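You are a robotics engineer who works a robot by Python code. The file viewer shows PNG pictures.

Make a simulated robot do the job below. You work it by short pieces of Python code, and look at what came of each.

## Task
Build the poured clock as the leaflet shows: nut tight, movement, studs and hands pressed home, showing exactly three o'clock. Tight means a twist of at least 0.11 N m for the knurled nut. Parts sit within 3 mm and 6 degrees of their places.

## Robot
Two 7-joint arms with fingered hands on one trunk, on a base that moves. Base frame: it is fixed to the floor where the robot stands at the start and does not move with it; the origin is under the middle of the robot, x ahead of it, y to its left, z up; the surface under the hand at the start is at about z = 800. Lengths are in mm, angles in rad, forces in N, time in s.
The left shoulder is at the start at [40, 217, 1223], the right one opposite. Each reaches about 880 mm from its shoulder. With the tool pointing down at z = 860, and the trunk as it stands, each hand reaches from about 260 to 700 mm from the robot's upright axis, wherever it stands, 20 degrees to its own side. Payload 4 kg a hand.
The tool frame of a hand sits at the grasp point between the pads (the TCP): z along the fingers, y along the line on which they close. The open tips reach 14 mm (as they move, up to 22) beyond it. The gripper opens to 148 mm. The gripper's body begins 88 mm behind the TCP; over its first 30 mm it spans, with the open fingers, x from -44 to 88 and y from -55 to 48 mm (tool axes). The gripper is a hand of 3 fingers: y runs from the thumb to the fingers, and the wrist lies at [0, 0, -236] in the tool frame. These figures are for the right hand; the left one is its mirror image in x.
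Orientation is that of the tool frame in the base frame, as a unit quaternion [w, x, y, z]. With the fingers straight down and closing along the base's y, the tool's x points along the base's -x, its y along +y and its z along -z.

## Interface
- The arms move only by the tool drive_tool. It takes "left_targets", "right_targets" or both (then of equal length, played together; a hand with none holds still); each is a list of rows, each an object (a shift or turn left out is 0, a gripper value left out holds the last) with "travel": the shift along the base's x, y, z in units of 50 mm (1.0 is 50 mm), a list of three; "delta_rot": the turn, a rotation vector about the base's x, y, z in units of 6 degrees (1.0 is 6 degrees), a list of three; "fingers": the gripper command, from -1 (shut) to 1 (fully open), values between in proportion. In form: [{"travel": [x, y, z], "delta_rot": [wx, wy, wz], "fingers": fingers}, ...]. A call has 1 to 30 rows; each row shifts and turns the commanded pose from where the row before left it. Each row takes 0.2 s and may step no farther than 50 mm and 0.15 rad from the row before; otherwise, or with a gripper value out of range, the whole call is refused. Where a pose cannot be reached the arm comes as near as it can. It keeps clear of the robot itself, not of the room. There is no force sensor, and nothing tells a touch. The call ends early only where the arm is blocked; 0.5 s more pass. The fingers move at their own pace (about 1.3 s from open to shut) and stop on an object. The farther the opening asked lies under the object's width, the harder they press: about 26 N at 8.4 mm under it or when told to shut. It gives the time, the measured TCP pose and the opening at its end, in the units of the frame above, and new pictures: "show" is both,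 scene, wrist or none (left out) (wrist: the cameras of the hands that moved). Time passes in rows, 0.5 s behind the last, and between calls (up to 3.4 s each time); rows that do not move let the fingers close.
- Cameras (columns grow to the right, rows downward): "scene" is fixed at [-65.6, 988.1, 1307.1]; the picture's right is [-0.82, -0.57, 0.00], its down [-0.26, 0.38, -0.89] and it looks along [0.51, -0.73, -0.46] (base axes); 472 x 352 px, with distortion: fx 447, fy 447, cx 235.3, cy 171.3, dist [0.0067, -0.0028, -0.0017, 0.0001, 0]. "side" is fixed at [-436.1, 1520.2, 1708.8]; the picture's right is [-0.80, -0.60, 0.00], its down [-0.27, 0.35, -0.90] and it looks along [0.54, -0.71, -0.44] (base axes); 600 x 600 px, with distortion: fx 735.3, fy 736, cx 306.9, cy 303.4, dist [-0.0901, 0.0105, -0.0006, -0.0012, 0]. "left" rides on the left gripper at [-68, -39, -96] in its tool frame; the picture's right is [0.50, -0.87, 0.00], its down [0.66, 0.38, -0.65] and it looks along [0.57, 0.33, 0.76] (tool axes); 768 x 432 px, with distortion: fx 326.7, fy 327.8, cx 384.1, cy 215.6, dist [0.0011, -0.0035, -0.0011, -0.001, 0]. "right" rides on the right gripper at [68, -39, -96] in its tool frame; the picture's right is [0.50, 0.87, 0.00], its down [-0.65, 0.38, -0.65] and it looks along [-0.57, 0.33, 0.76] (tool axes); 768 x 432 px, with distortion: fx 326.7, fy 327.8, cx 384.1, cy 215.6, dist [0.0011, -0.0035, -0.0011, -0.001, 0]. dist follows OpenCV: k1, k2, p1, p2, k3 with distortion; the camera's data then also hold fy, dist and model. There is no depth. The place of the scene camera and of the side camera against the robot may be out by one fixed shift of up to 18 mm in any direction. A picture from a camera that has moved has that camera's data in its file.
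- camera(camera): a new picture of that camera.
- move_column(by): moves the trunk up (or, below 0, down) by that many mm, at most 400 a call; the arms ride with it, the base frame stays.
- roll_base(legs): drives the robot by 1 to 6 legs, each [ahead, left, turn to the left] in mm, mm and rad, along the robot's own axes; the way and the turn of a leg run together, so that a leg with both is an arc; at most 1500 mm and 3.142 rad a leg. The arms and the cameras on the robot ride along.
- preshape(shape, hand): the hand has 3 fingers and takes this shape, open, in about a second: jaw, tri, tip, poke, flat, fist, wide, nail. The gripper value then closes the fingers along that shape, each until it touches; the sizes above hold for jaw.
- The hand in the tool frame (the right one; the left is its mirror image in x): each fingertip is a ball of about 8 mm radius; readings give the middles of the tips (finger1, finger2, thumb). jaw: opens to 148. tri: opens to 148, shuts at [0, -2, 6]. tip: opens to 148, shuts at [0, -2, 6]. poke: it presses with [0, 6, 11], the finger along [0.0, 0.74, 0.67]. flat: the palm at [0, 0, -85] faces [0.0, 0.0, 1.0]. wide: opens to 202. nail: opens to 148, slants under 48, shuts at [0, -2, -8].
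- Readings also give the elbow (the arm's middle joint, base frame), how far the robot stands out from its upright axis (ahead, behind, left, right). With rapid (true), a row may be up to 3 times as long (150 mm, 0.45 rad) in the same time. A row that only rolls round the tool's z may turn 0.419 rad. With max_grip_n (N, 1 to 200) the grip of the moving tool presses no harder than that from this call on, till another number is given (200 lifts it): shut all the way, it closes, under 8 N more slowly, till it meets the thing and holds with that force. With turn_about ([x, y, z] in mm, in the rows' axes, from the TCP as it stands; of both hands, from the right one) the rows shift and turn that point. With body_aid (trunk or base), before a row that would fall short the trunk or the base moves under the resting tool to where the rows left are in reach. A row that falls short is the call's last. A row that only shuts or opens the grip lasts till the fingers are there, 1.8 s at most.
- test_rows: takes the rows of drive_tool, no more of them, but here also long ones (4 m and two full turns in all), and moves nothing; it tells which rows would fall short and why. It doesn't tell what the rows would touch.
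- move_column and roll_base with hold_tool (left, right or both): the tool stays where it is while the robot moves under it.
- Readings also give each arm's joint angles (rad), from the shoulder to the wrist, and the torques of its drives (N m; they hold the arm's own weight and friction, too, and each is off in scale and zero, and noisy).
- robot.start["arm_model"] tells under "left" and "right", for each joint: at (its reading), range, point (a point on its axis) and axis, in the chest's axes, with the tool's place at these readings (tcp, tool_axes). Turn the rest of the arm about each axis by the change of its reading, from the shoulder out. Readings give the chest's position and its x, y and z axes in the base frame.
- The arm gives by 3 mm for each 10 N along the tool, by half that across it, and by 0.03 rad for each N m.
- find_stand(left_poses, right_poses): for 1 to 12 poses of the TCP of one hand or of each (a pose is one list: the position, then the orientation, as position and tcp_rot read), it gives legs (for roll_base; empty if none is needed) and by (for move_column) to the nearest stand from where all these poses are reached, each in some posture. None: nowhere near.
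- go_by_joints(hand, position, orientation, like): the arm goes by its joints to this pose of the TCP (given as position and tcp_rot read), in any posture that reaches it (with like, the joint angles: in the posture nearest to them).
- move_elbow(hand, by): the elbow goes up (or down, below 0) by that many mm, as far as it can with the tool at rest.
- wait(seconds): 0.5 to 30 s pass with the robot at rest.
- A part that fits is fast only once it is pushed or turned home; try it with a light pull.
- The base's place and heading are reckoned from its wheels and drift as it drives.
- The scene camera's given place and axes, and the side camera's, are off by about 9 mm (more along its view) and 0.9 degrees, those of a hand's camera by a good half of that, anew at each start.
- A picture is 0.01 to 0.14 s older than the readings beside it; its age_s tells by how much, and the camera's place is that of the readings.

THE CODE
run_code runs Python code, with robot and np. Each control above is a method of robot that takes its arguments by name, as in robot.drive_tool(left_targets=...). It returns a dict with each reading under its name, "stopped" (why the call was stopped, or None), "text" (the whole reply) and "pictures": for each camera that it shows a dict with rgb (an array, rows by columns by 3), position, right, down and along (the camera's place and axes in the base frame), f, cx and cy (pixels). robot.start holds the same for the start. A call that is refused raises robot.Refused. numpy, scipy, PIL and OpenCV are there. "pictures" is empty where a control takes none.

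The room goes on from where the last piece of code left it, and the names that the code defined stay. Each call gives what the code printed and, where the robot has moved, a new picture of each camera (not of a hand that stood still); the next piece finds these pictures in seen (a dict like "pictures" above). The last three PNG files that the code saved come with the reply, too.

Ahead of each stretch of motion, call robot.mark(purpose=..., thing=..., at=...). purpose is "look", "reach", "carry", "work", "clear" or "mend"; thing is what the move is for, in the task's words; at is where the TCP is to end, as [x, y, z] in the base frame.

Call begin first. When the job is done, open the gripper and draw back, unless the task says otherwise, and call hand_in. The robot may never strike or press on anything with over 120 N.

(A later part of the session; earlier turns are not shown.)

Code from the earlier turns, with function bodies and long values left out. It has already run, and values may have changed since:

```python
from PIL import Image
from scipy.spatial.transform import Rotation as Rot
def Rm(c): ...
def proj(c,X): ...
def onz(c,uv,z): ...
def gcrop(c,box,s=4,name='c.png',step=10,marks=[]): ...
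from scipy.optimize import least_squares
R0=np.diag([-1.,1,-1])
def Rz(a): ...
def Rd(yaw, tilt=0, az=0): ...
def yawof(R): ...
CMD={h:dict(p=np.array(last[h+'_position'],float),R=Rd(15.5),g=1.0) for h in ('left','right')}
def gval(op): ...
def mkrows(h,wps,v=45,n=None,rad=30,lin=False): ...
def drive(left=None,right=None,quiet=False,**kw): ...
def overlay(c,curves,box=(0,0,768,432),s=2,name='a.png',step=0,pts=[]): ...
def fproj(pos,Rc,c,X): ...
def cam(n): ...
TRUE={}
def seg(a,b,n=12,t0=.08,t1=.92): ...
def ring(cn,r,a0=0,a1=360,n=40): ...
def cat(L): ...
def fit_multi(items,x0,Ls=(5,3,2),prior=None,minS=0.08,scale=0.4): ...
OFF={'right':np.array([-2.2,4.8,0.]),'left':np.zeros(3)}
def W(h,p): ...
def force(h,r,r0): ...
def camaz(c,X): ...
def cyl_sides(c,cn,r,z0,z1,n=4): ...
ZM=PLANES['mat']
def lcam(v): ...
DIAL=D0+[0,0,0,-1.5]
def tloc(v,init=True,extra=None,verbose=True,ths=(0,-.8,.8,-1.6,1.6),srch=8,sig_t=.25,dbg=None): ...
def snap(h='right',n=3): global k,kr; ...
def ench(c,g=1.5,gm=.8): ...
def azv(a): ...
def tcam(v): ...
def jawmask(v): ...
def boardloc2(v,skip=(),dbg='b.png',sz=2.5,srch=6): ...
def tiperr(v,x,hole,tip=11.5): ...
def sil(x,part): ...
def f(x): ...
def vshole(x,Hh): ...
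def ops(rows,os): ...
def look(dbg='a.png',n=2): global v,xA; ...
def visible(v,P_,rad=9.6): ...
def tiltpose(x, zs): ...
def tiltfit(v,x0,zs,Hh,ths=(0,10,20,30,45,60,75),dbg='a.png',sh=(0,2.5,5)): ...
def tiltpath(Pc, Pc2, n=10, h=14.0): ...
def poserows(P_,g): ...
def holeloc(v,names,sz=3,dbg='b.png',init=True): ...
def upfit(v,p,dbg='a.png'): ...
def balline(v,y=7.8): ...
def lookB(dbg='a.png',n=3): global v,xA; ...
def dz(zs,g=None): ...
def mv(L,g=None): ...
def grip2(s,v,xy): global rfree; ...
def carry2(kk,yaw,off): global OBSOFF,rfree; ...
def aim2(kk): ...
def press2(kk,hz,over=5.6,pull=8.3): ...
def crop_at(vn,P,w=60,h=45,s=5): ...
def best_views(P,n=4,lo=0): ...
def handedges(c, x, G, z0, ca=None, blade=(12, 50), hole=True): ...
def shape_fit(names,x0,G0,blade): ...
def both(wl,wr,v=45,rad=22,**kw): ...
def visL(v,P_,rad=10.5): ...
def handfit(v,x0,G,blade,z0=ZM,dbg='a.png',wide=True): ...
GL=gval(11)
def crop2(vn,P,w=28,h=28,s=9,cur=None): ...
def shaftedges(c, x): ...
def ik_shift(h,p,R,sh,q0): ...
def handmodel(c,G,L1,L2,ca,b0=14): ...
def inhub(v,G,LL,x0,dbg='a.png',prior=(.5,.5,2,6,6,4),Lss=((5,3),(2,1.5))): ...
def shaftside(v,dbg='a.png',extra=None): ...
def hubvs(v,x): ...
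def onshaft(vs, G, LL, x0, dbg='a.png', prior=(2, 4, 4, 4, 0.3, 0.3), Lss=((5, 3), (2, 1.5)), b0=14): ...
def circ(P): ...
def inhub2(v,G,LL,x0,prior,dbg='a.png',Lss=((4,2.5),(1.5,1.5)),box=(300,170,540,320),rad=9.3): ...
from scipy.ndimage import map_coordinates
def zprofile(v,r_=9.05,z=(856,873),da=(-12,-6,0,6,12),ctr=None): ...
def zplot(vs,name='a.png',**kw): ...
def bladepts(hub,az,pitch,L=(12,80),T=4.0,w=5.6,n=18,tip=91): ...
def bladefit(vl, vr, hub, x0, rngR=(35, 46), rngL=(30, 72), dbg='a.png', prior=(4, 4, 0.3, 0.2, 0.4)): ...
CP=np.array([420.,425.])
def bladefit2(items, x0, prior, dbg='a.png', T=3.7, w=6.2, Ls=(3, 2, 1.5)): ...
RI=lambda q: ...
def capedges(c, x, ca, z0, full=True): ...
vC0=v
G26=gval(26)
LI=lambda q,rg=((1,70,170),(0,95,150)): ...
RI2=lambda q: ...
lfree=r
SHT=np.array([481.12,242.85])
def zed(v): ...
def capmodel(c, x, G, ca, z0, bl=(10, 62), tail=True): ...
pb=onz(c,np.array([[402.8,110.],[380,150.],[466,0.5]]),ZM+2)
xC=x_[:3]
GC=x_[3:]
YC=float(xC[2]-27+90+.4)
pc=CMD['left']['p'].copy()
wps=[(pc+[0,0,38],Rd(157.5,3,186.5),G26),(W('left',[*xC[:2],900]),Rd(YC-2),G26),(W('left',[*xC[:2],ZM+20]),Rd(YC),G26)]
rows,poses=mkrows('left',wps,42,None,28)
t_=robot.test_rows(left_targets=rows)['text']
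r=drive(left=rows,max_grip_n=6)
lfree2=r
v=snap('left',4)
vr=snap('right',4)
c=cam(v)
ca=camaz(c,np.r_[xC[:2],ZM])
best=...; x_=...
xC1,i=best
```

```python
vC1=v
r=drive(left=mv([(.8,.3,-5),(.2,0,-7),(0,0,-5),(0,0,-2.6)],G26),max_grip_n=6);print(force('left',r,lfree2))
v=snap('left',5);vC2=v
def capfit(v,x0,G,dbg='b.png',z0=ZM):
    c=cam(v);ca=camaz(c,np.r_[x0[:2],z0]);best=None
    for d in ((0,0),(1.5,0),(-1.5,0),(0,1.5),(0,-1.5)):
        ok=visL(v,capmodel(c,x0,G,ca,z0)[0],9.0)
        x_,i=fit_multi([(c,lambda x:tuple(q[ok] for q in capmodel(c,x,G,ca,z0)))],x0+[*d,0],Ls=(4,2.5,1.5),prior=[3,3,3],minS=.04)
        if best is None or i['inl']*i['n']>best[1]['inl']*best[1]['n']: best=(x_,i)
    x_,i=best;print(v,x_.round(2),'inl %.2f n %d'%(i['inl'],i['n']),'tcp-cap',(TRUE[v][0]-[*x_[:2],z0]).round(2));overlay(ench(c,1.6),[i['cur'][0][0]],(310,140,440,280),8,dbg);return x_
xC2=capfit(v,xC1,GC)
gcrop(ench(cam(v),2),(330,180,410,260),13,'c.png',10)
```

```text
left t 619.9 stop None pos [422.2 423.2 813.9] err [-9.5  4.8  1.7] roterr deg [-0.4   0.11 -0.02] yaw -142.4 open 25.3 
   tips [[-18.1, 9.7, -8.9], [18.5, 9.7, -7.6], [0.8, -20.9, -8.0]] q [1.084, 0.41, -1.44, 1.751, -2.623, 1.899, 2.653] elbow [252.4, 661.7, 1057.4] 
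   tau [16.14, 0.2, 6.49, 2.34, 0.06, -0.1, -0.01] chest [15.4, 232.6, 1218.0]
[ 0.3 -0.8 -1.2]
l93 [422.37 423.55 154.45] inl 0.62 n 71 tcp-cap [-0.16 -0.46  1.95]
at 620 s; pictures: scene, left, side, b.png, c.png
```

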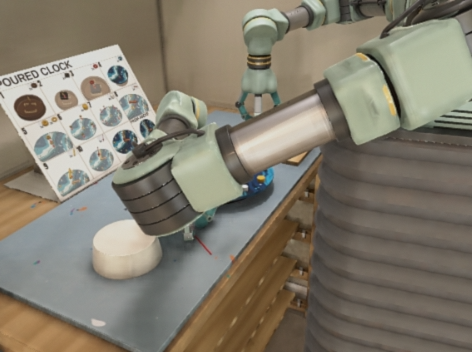

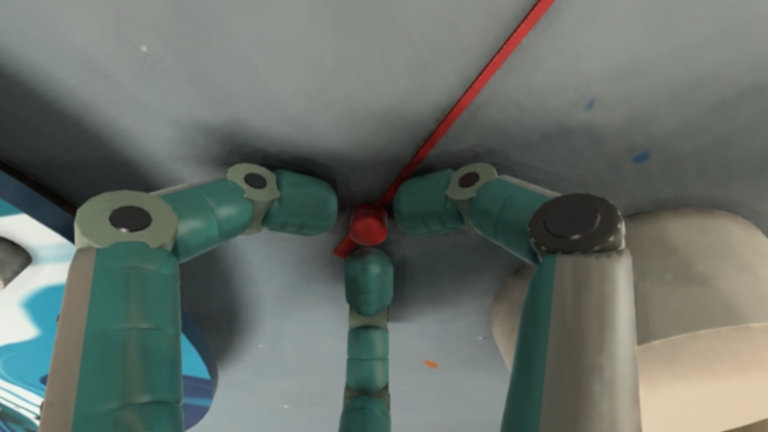

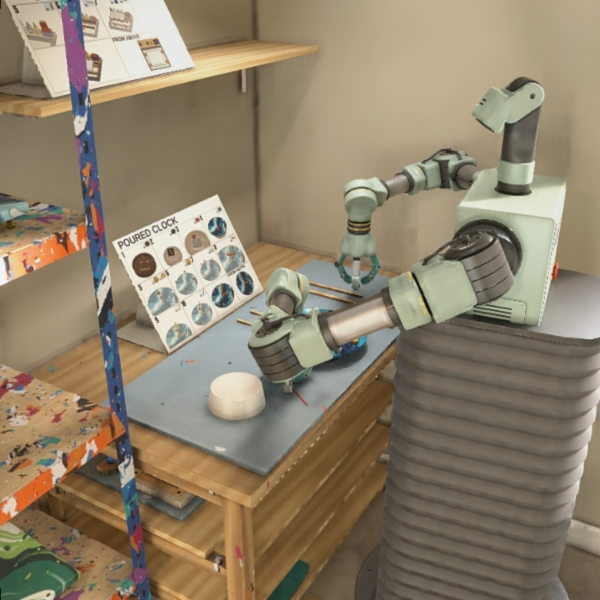

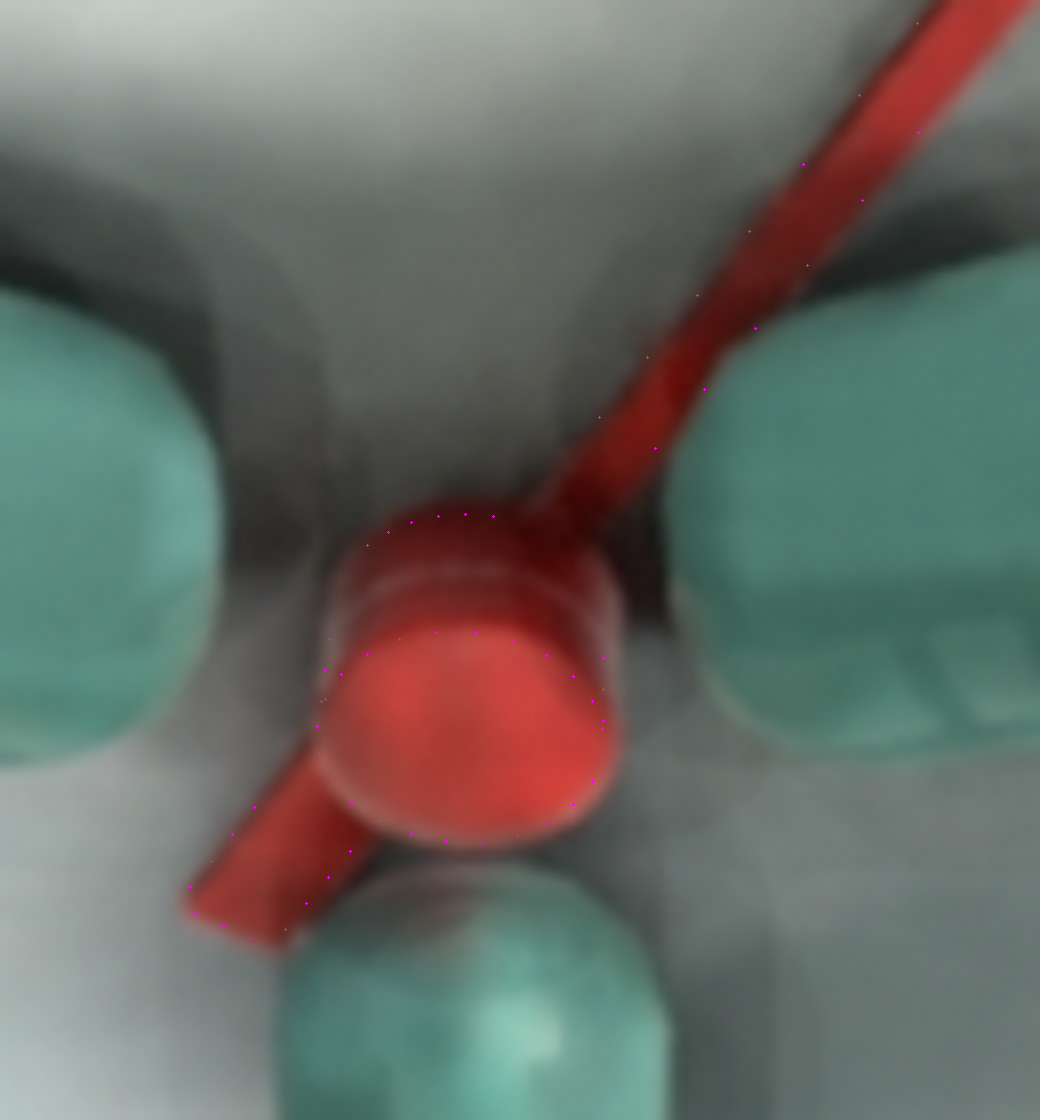

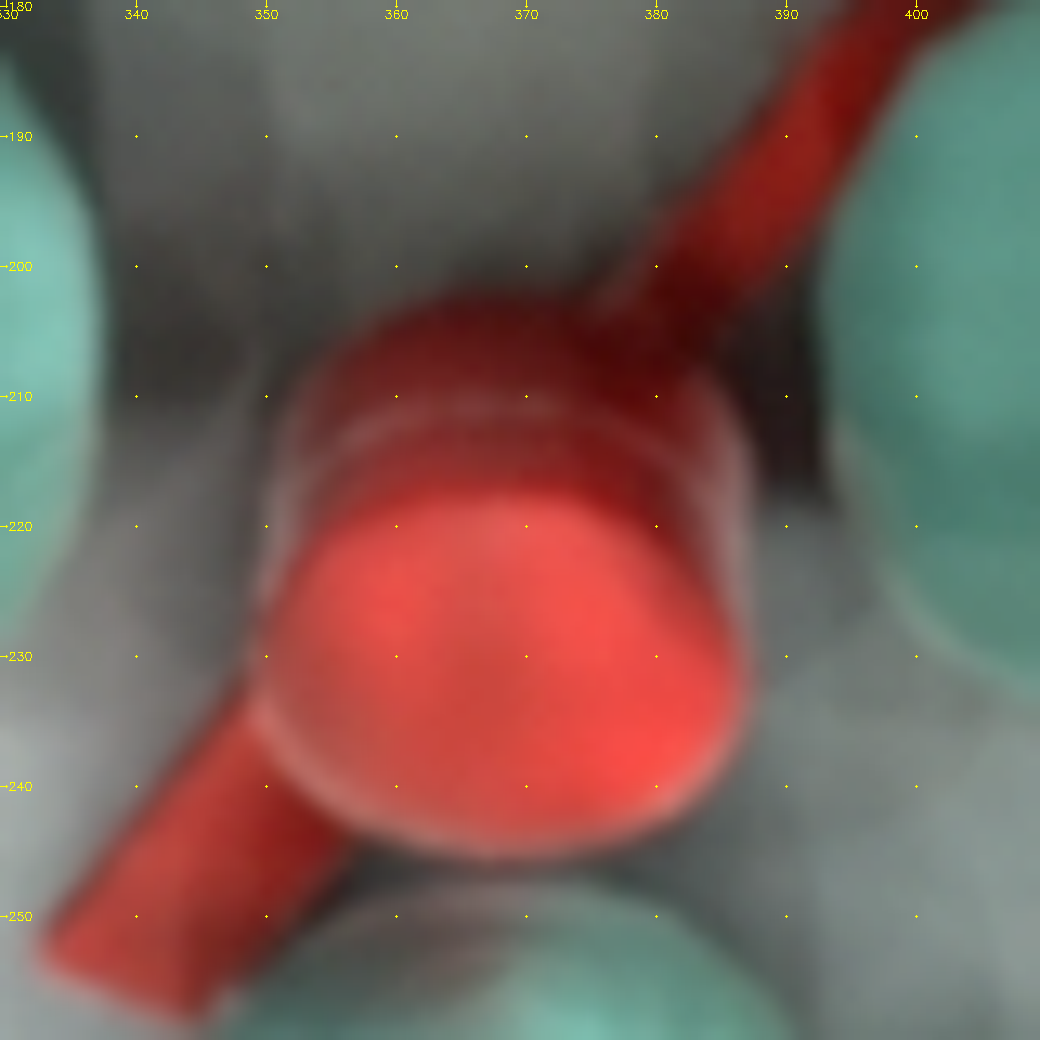

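```python
GS=gval(8.5)
rows=ops(mv([(.1,.35,-.4),(0,0,0),(0,0,0),(0,0,0),(0,0,0)],G26),[22,17.5,8.5,8.5,8.5])
r=drive(left=rows,max_grip_n=6);print(force('left',r,lfree2))
vC3=snap('left',2)
robot.mark(purpose='carry',thing='second hand',at=[481.1,242.8,872.0])
r=drive(left=dz([3,6,8],GS),max_grip_n=6)
v=snap('left',2);vC4=v
Image.fromarray(np.hstack([gcrop(ench(cam(q),2),(320,150,430,265),7,None,10) for q in (vC3,v)])).save('c.png')
```

```text
left t 622.7 stop None pos [423.3 424.1 813.1] err [-8.5  5.3  1.3] roterr deg [-0.4   0.11 -0.13] yaw -142.6 open 13.1 
   tips [[-11.9, 6.9, -9.5], [9.7, 7.1, -10.3], [-0.5, -14.1, -9.1]] q [1.084, 0.412, -1.44, 1.749, -2.623, 1.897, 2.651] elbow [250.4, 660.8, 1060.4] 
   tau [16.05, 1.26, 6.8, 1.91, 0.09, -0.16, -0.11] chest [15.4, 232.6, 1218.0]
[ 0.4 -0.4 -1.1]
left t 623.8 stop None pos [422.1 423.4 828.1] err [-9.7  4.6 -0.7] roterr deg [-0.4   0.11 -0.13] yaw -142.6 open 13.1 
   tips [[-11.8, 5.7, -9.2], [9.7, 7.1, -10.3], [-0.5, -14.1, -9.1]] q [1.11, 0.419, -1.433, 1.778, -2.611, 1.927, 2.655] elbow [252.9, 667.6, 1068.0] 
   tau [17.07, 1.03, 6.8, 2.37, 0.18, 0.05, -0.07] chest [15.3, 232.7, 1218.0]
at 624 s; pictures: scene, left, side, c.png
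```

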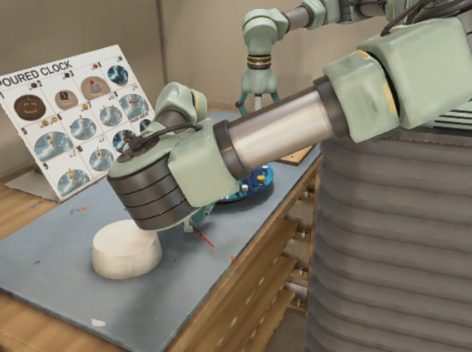

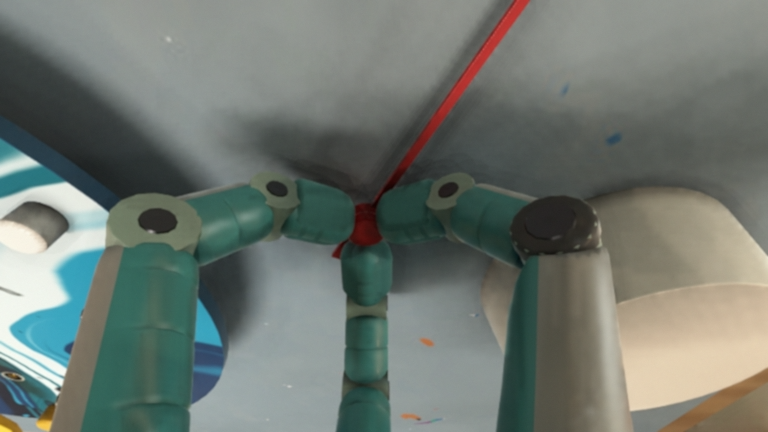

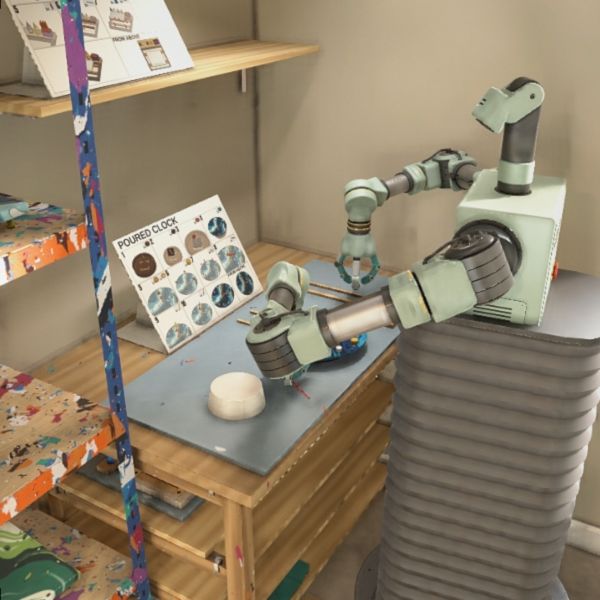

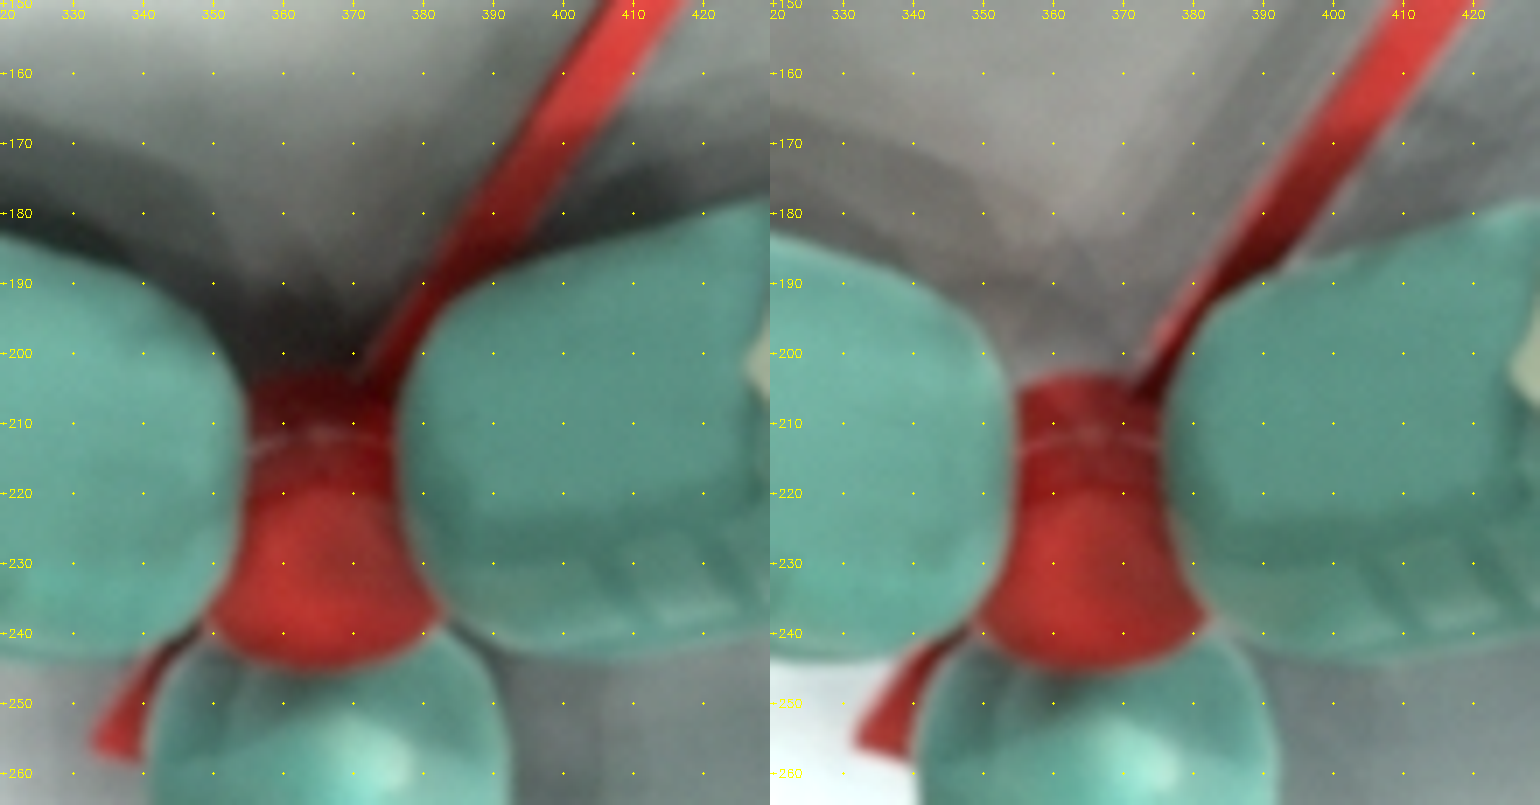

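```python
def edge_mix(c,uv,nr,L):
    s=np.linspace(-L,L,int(8*L)+1);P_=uv[:,None,:]+nr[:,None,:]*s[None,:,None];tg=np.c_[nr[:,1],-nr[:,0]];im=c['rgb'].astype(float)
    C=sum(np.stack([map_coordinates(im[...,j],[(P_+k_*tg[:,None,:])[...,1],(P_+k_*tg[:,None,:])[...,0]],order=1,mode='nearest') for j in range(3)],-1) for k_ in (-.7,0,.7))/3
    A=C[:,:3].mean(1);B=C[:,-3:].mean(1);D=B-A;S=np.linalg.norm(D,axis=1);t=np.einsum('nsk,nk->ns',C-A[:,None],D)/(S**2+1e-6)[:,None]
    return -L+np.trapezoid(1-np.clip(t,-.1,1.1),s,axis=1),S
def fitmix(items,x0,prior,Ls=(4,3,2.5,2.5),minS=14,scale=.3):
    x=np.array(x0,float)
    for L in Ls:
        D=[]
        for it in items:
            c,model=it[:2];Lc=L*(it[2] if len(it)>2 else 1);pos=np.array(c['position']);Rc=Rm(c);P_,T_=model(x);uv=fproj(pos,Rc,c,P_);tg=fproj(pos,Rc,c,P_+.1*T_)-uv;tg/=np.linalg.norm(tg,axis=1,keepdims=True);nr=np.c_[-tg[:,1],tg[:,0]]
            off,S=edge_mix(c,uv,nr,Lc);ok=(S>minS)&(uv[:,0]>4)&(uv[:,1]>4)&(uv[:,0]<763)&(uv[:,1]<427)&(np.abs(off)<Lc);D.append((c,model,pos,Rc,uv+nr*off[:,None],nr,ok))
        f=lambda x:np.r_[np.concatenate([((fproj(pos,Rc,c,model(x)[0])-tgt)*nr).sum(1)[ok]/scale for c,model,pos,Rc,tgt,nr,ok in D]),(x-np.array(x0))/np.array(prior)]
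        s=least_squares(f,x,loss='soft_l1');x=s.x
    n=sum(d[-1].sum() for d in D);e=s.fun[:n]*scale
    return x,dict(n=int(n),med=float(np.median(np.abs(e))),inl=float((np.abs(e)<.5).mean()),sd=np.sqrt(np.diag(np.linalg.pinv(s.jac.T@s.jac))),cur=[(fproj(pos,Rc,c,model(x)[0]),tgt[ok]) for c,model,pos,Rc,tgt,nr,ok in D])
def secpts(G,rel,near=(-5,35),far=(-50,50),sides=False,bl=(14,70),tail=True,top=None):
    # own frame: blade along +x ; rel: camera azimuth minus blade azimuth ; G: R,H,w,wt,T,Lt
    L=[ring((0,0,0),G[0],rel+near[0],rel+near[1],6),ring((0,0,G[1]),G[0],rel+180+far[0],rel+180+far[1],10)]
    if top: L.append(ring((0,0,G[1]),G[0],rel+top[0],rel+top[1],7))
    if sides:
        for sg in (1,-1): a=azv(rel+sg*86)*G[0];L.append(seg(a+[0,0,2.5],a+[0,0,G[1]-.5],4))
    sn=np.sign(np.sin(np.radians(rel)))
    if bl: L+=[seg(np.array([bl[0],sn*G[2],0]),np.array([bl[1],sn*G[2],0]),12),seg(np.array([bl[0]+(6 if not sides else 0),-sn*G[2],G[4]]),np.array([bl[1],-sn*G[2],G[4]]),12)]
    if tail:
        L+=[seg(np.array([-G[5]+6,sn*G[3],0]),np.array([-G[5]+1,sn*G[3],0]),3),seg(np.array([-G[5],sn*2.,G[4]]),np.array([-G[5],sn*.5,G[4]]),2)]
        if sides: L.append(seg(np.array([-G[5]+5,-sn*G[3],G[4]]),np.array([-G[5]+1,-sn*G[3],G[4]]),3))
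    return cat(L)
def secpose(PT,x):
    M_=Rot.from_rotvec(np.radians(x[4])*azv(x[3]+90)+np.radians(x[5])*azv(x[3])).as_matrix()@Rz(x[3]);return PT[0]@M_.T+x[:3],PT[1]@M_.T
vs=[vC0,vC1,vC2];xs=[xC,xC1,xC2];it=[]
for j,(q,x_) in enumerate(zip(vs,xs)):
    c=cam(q);rel_=camaz(c,np.r_[x_[:2],ZM])-x_[2]
    it.append((c,lambda x,j=j,rel_=rel_:secpose(secpts(x[:6],rel_,near=(-5,55),far=(-60,60),sides=True,top=(-30,30),bl=(14 if j<2 else 26,62)),np.r_[x[6+3*j:8+3*j],ZM,x[8+3*j],0,0])))
x_,i=fitmix(it,np.r_[7,9,1.4,2.9,1.5,24.5,xC,xC1,xC2],[1,1,.5,.5,.5,2]+[2]*9);print(x_.round(2).tolist(),i['sd'].round(2)[:9],i['inl'],i['med']);GC=x_[:6]
print('tcp-cap l93',TRUE[vC2][0]-[*x_[12:14],ZM])
Image.fromarray(np.hstack([overlay(ench(cam(q),1.6),[i['cur'][j][0]],b_,7,None) for j,(q,b_) in enumerate(zip(vs[1:],((320,130,430,265),(320,130,430,265))),1)])).save('a.png')
```

```text
[6.85, 9.18, 1.22, 2.81, 2.25, 24.75, 423.1, 426.15, 154.11, 422.86, 425.16, 154.59, 421.73, 423.69, 154.49] [0.02 0.08 0.04 0.05 0.2  0.19 0.06 0.04 0.05] 0.9675675675675676 0.09892293074206703
tcp-cap l93 [ 0.48329233 -0.6033887   1.95494704]
at 624 s; pictures: a.png
```

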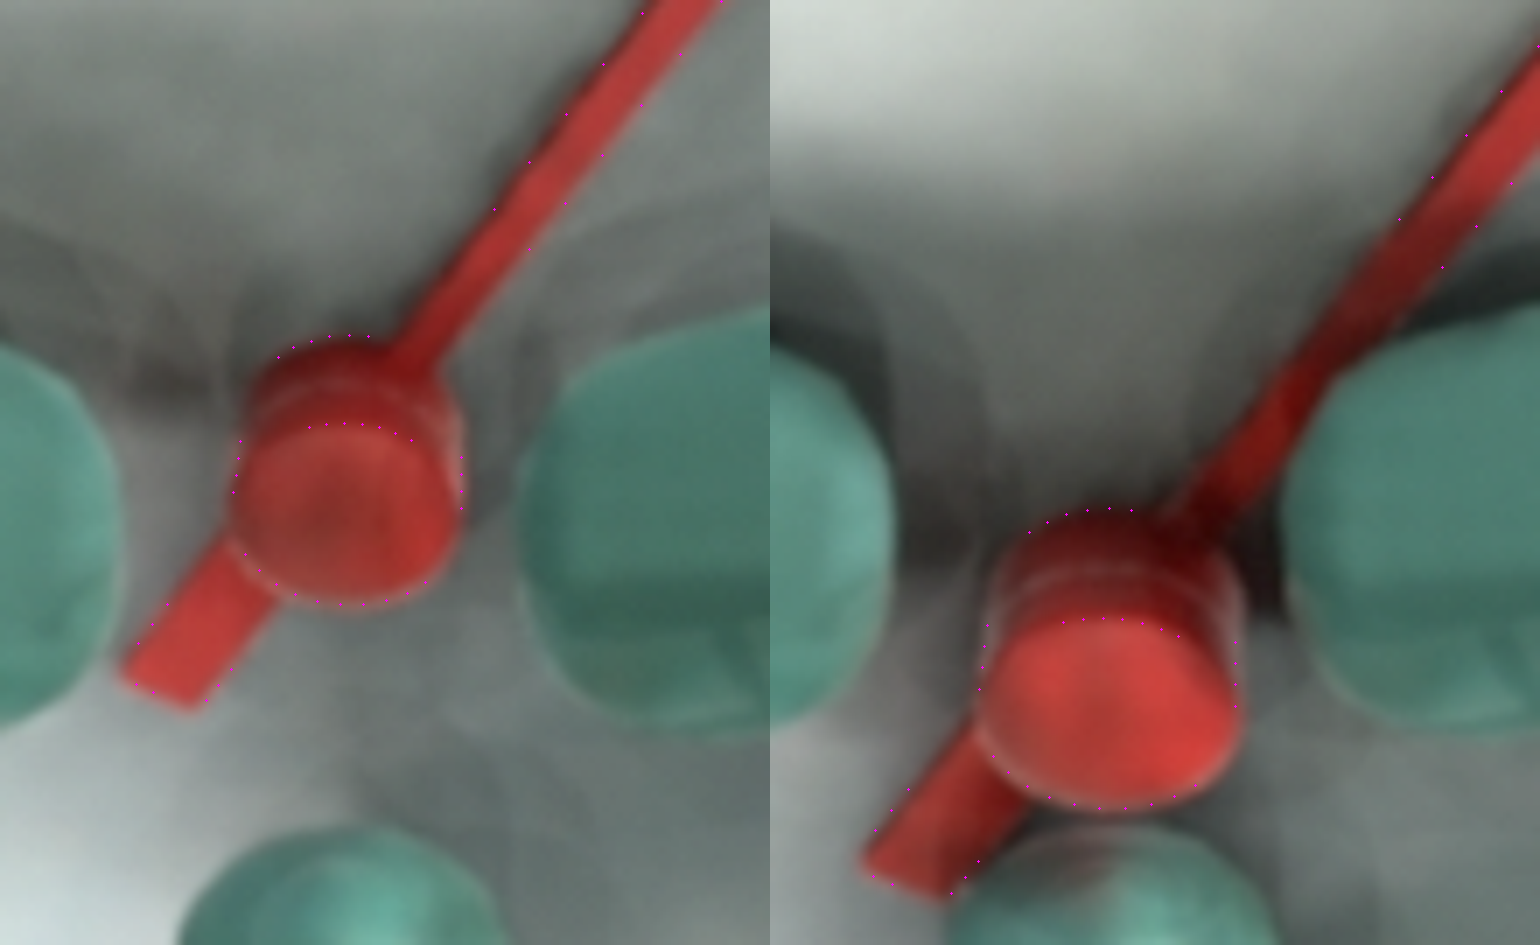

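```python
def insec(v,x0,prior,dbg='a.png'):
    c=lcam(v);rel_=camaz(c,np.zeros(3))-x0[3];PT=secpts(GC,rel_,near=(-12,22),far=(-45,45),bl=(20,66),tail=True)
    ok=np.ones(len(PT[0]),bool);ok[28:30]=False
    x,i=fitmix([(c,lambda x:tuple(q[ok] for q in secpose(PT,x)))],x0,prior)
    e=azv(-30);print(v,'in hand',x.round(2).tolist(),'tocam %.2f side %.2f'%(x[:3]@e,x[:3]@azv(60)),'sd',i['sd'].round(2),'inl %.2f n %d'%(i['inl'],i['n']))
    if dbg: Image.fromarray(np.hstack([overlay(ench(c,1.6),[i['cur'][0][0]],(322,170,412,270),9,None),overlay(ench(c,1.3),[i['cur'][0][0]],(370,0,550,225),4,None)])).save(dbg)
    return x
uv=np.array([[519.,2.],[412.5,150.]]);P_=onz(lcam(vC3),uv,0.);print(np.degrees(np.arctan2(P_[:,1],P_[:,0])))
x94=insec(vC3,[0,0,-1.2,-59,0,0],[.7,.7,.5,5,.2,.2],dbg='b.png')
x95=insec(vC4,x94,[.7,.7,.3,1,2,1])
print('yaw to place',DIAL[3]-x95[3]+.45)
```

```text
[-59.24029525 -57.70254745]
l94 in hand [0.41, 0.26, -1.79, -58.62, 0.36, -0.05] tocam 0.23 side 0.43 sd [0.42 0.35 0.53 0.14 0.36 0.21] inl 1.00 n 37
l95 in hand [0.36, 0.31, -1.84, -60.1, 0.62, 0.44] tocam 0.16 side 0.45 sd [0.17 0.14 0.22 0.13 0.32 0.9 ] inl 1.00 n 43
yaw to place 67.01205384312374
at 624 s; pictures: b.png, a.png
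```

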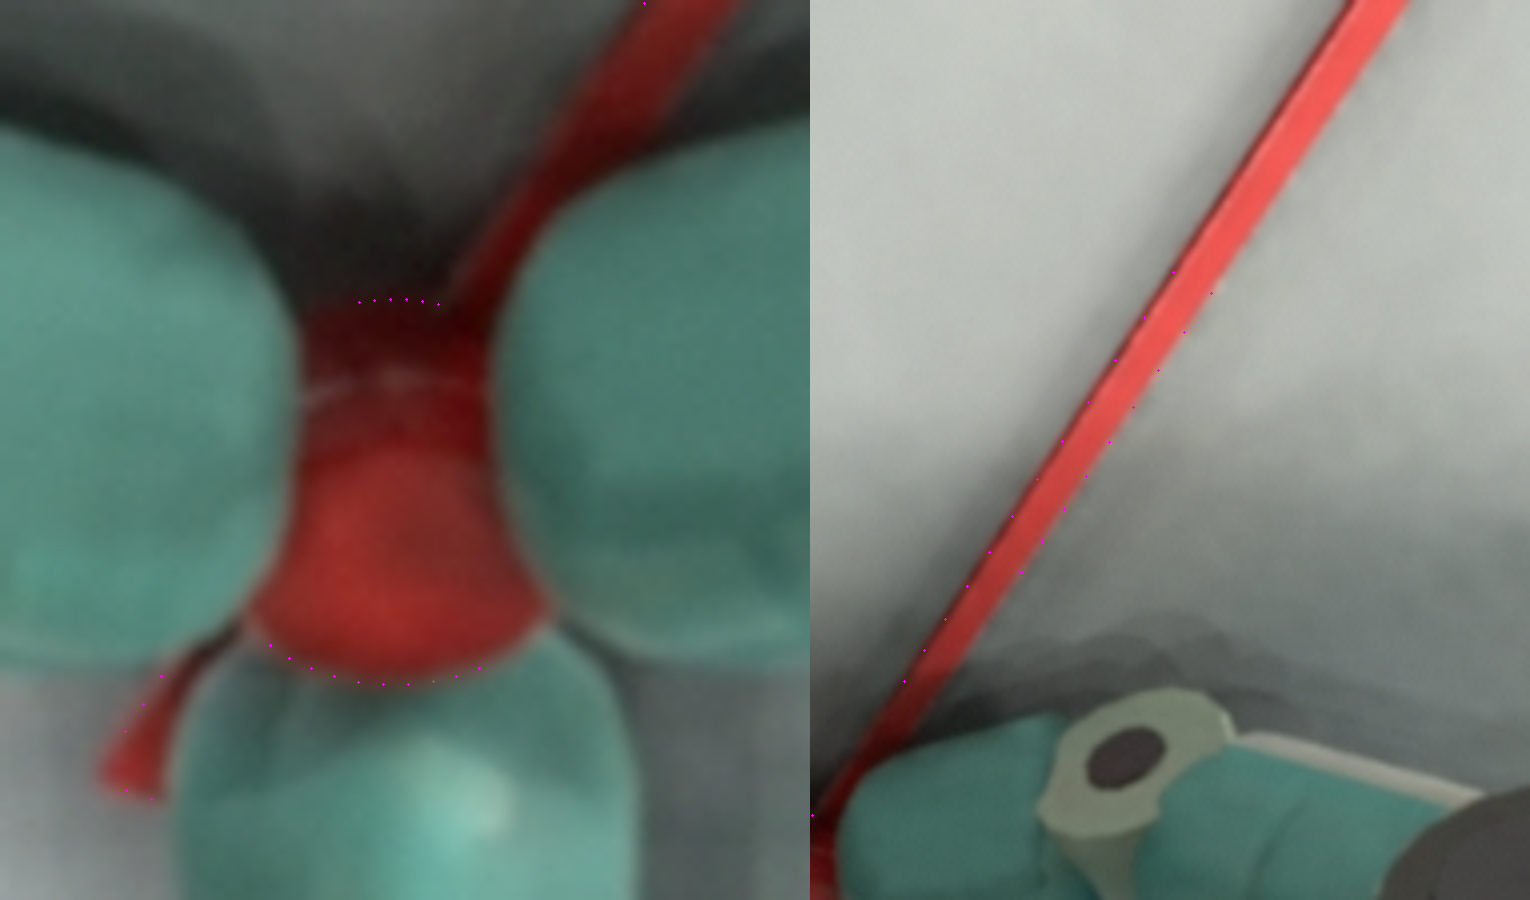

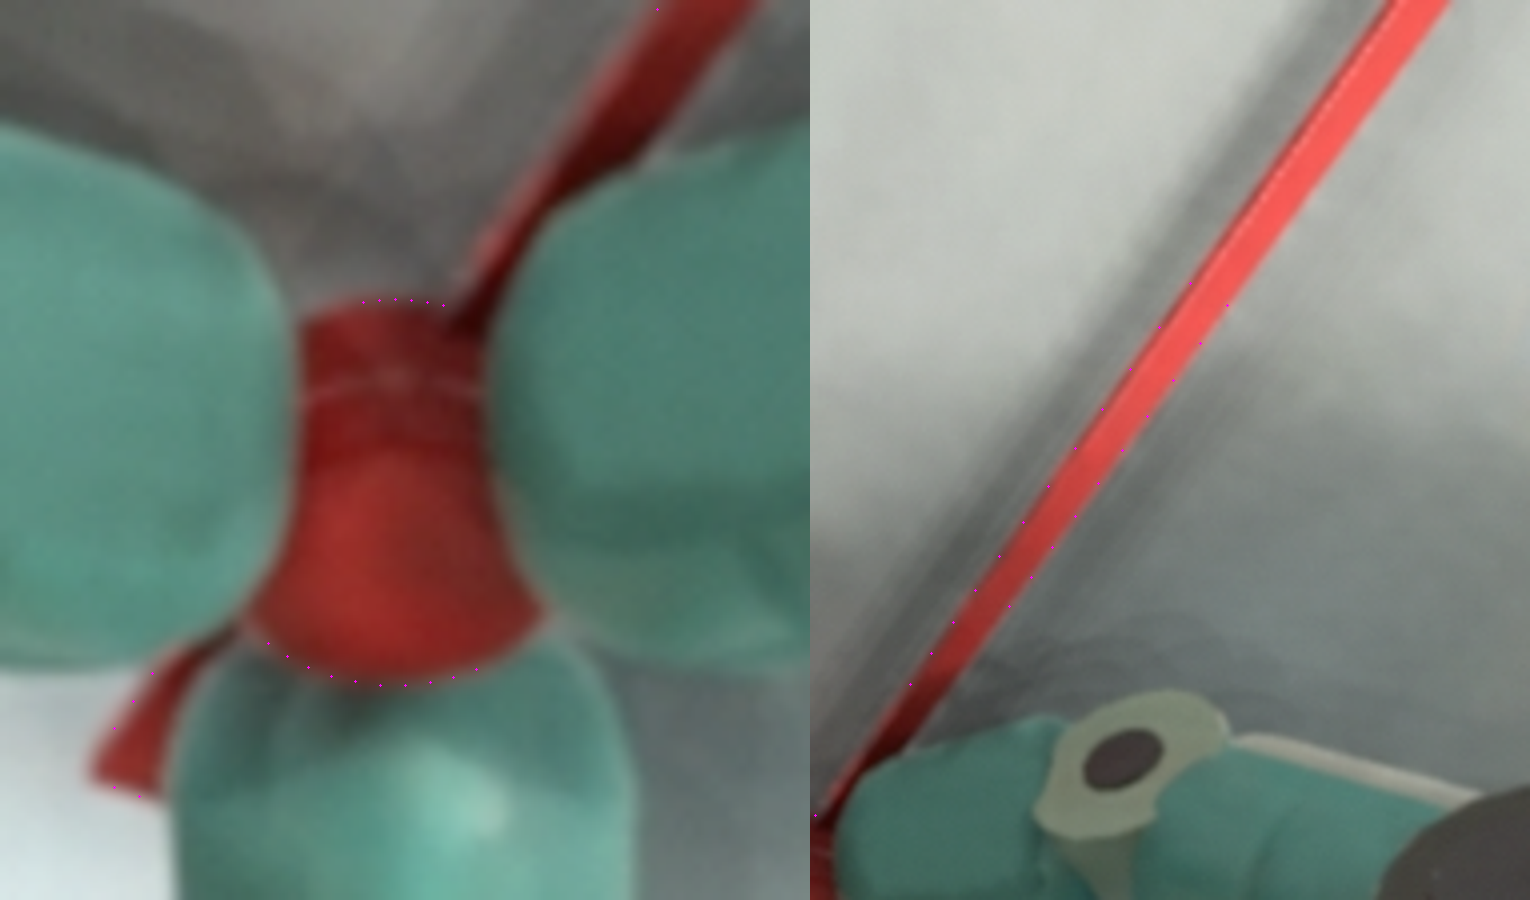

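```python
OFF['left']=np.array([-7.8,7.3,0.]);YS=67.0
pc=CMD['left']['p'].copy();offc=(Rz(YS)@np.r_[x95[:2],0])[:2];tg_=SHT-offc
wps=[(np.r_[pc[:2],890],Rd(200),GS),(W('left',[455,325,902]),Rd(130),GS),(W('left',[*tg_,899]),Rd(YS+3),GS),(W('left',[*tg_,887]),Rd(YS),GS)]
rows,poses=mkrows('left',wps,46,None,28)
print(len(rows),[(q[0].round(0).tolist(),round(yawof(q[1]))) for q in poses]);t_=robot.test_rows(left_targets=rows)['text'];print(t_);assert t_.startswith('every')
r=drive(left=rows,max_grip_n=6);lfree=r
v=snap('left',3);tloc(v);vr=snap('right',3);tloc(vr)
xs_=insec(v,x95,[.4,.4,.4,1.5,2,1],dbg='b.png')
def secvs(v,x):
    p,R=TRUE[v];Q=R@R0.T;h=p+Q@x[:3];b=Q@Rot.from_rotvec(np.radians(x[4])*azv(x[3]+90)).as_matrix()@azv(x[3]);az=np.degrees(np.arctan2(b[1],b[0]));e=azv(camaz(cam(v),np.r_[SHT,875]));n=np.array([-e[1],e[0],0]);w=h-np.r_[SHT,0]
    print('cap-shaft %.2f %.2f z %.2f'%tuple(w),'(to camera %.2f, side %.2f)'%(w@e,w@n),'vs12 %.2f pitch %.2f'%((az-DIAL[3]+180)%360-180,-np.degrees(np.arcsin(b[2]))),'OFF',(p-CMD['left']['p']).round(2));return w,az
w_,az_=secvs(v,xs_)
def rview(vr,w,az,name='c.png',s=16):
    c=cam(vr);u=proj(c,np.r_[SHT,877])[0].astype(int);box=(u[0]-24,u[1]-24,u[0]+24,u[1]+28);o=np.r_[SHT+w[:2],w[2]]
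    cur=[proj(c,np.vstack([ring(o,7,n=24)[0],ring(o+[0,0,9],7,n=24)[0],o])),proj(c,np.vstack([ring((*SHT,869),9.1,n=30)[0],[np.r_[SHT,z_] for z_ in (869.5,871,872.5,874.5)]]))]
    Image.fromarray(np.hstack([overlay(ench(c,1.5),cur,box,s,None),overlay(ench(c,1.5),[],box,s,None)])).save(name)
rview(vr,w_,az_);shaftside(v)
```

```text
21 [([432.0, 419.0, 840.0], -146), ([432.0, 419.0, 861.0], -152), ([432.0, 417.0, 885.0], -159), ([435.0, 408.0, 891.0], -167), ([438.0, 397.0, 893.0], -175), ([442.0, 386.0, 894.0], 177), ([445.0, 375.0, 895.0], 169), ([449.0, 363.0, 897.0], 162), ([452.0, 352.0, 898.0], 154), ([456.0, 341.0, 899.0], 146), ([459.0, 330.0, 901.0], 138), ([463.0, 319.0, 902.0], 131), ([466.0, 308.0, 902.0], 123), ([469.0, 297.0, 901.0], 115), ([473.0, 287.0, 901.0], 107), ([476.0, 276.0, 900.0], 100), ([480.0, 265.0, 900.0], 92), ([483.0, 254.0, 900.0], 84), ([486.0, 244.0, 899.0], 76), ([489.0, 236.0, 898.0], 70), ([489.0, 235.0, 887.0], 67)]
every row is in reach
left fingertips at the last pose, as now bent (base frame): [[480.0, 254.0, 896.0], [472.0, 234.0, 896.0], [494.0, 235.0, 895.0]]
left t 628.5 stop None pos [481.3 240.3 885.7] err [-7.8  5.2 -1.3] roterr deg [0.13 0.22 0.09] yaw 67.1 open 8.4 
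   tips [[-10.1, 6.4, -8.4], [11.4, 6.5, -8.6], [0.0, -12.2, -8.7]] q [1.501, -0.106, -1.789, 1.367, -2.073, 1.599, 0.339] elbow [353.7, 495.7, 1183.8] 
   tau [17.6, -0.84, 6.75, -0.33, -0.06, -0.2, 0.0] chest [14.8, 232.0, 1219.2]
l96 blocks 112 ncc 0.99 rms 0.27 tcp [480.95 240.61 886.46] corr [ 0.65  0.77  0.59  0.   -0.03 -0.52] sd [0.06 0.05 0.08] yaw 66.57 tilt [-0.2   0.07]
r217 blocks 109 ncc 0.95 rms 0.22 tcp [498.78  41.54 898.86] corr [-2.82 -0.31  1.18  0.04 -0.01 -0.46] sd [0.31 0.68 0.83] yaw 89.34 tilt [-0.08  0.03]
l96 in hand [-2.99, 4.06, -3.52, -66.52, 26.97, -17.12] tocam -4.62 side 2.02 sd [0.45 0.38 0.64 0.6  1.02 1.38] inl 0.76 n 34
cap-shaft -5.10 -3.37 z 882.95 (to camera -6.11, side -0.30) vs12 -6.37 pitch 27.17 OFF [-8.11  5.51 -0.54]
at 629 s; pictures: scene, left, side, b.png, c.png, a.png
```

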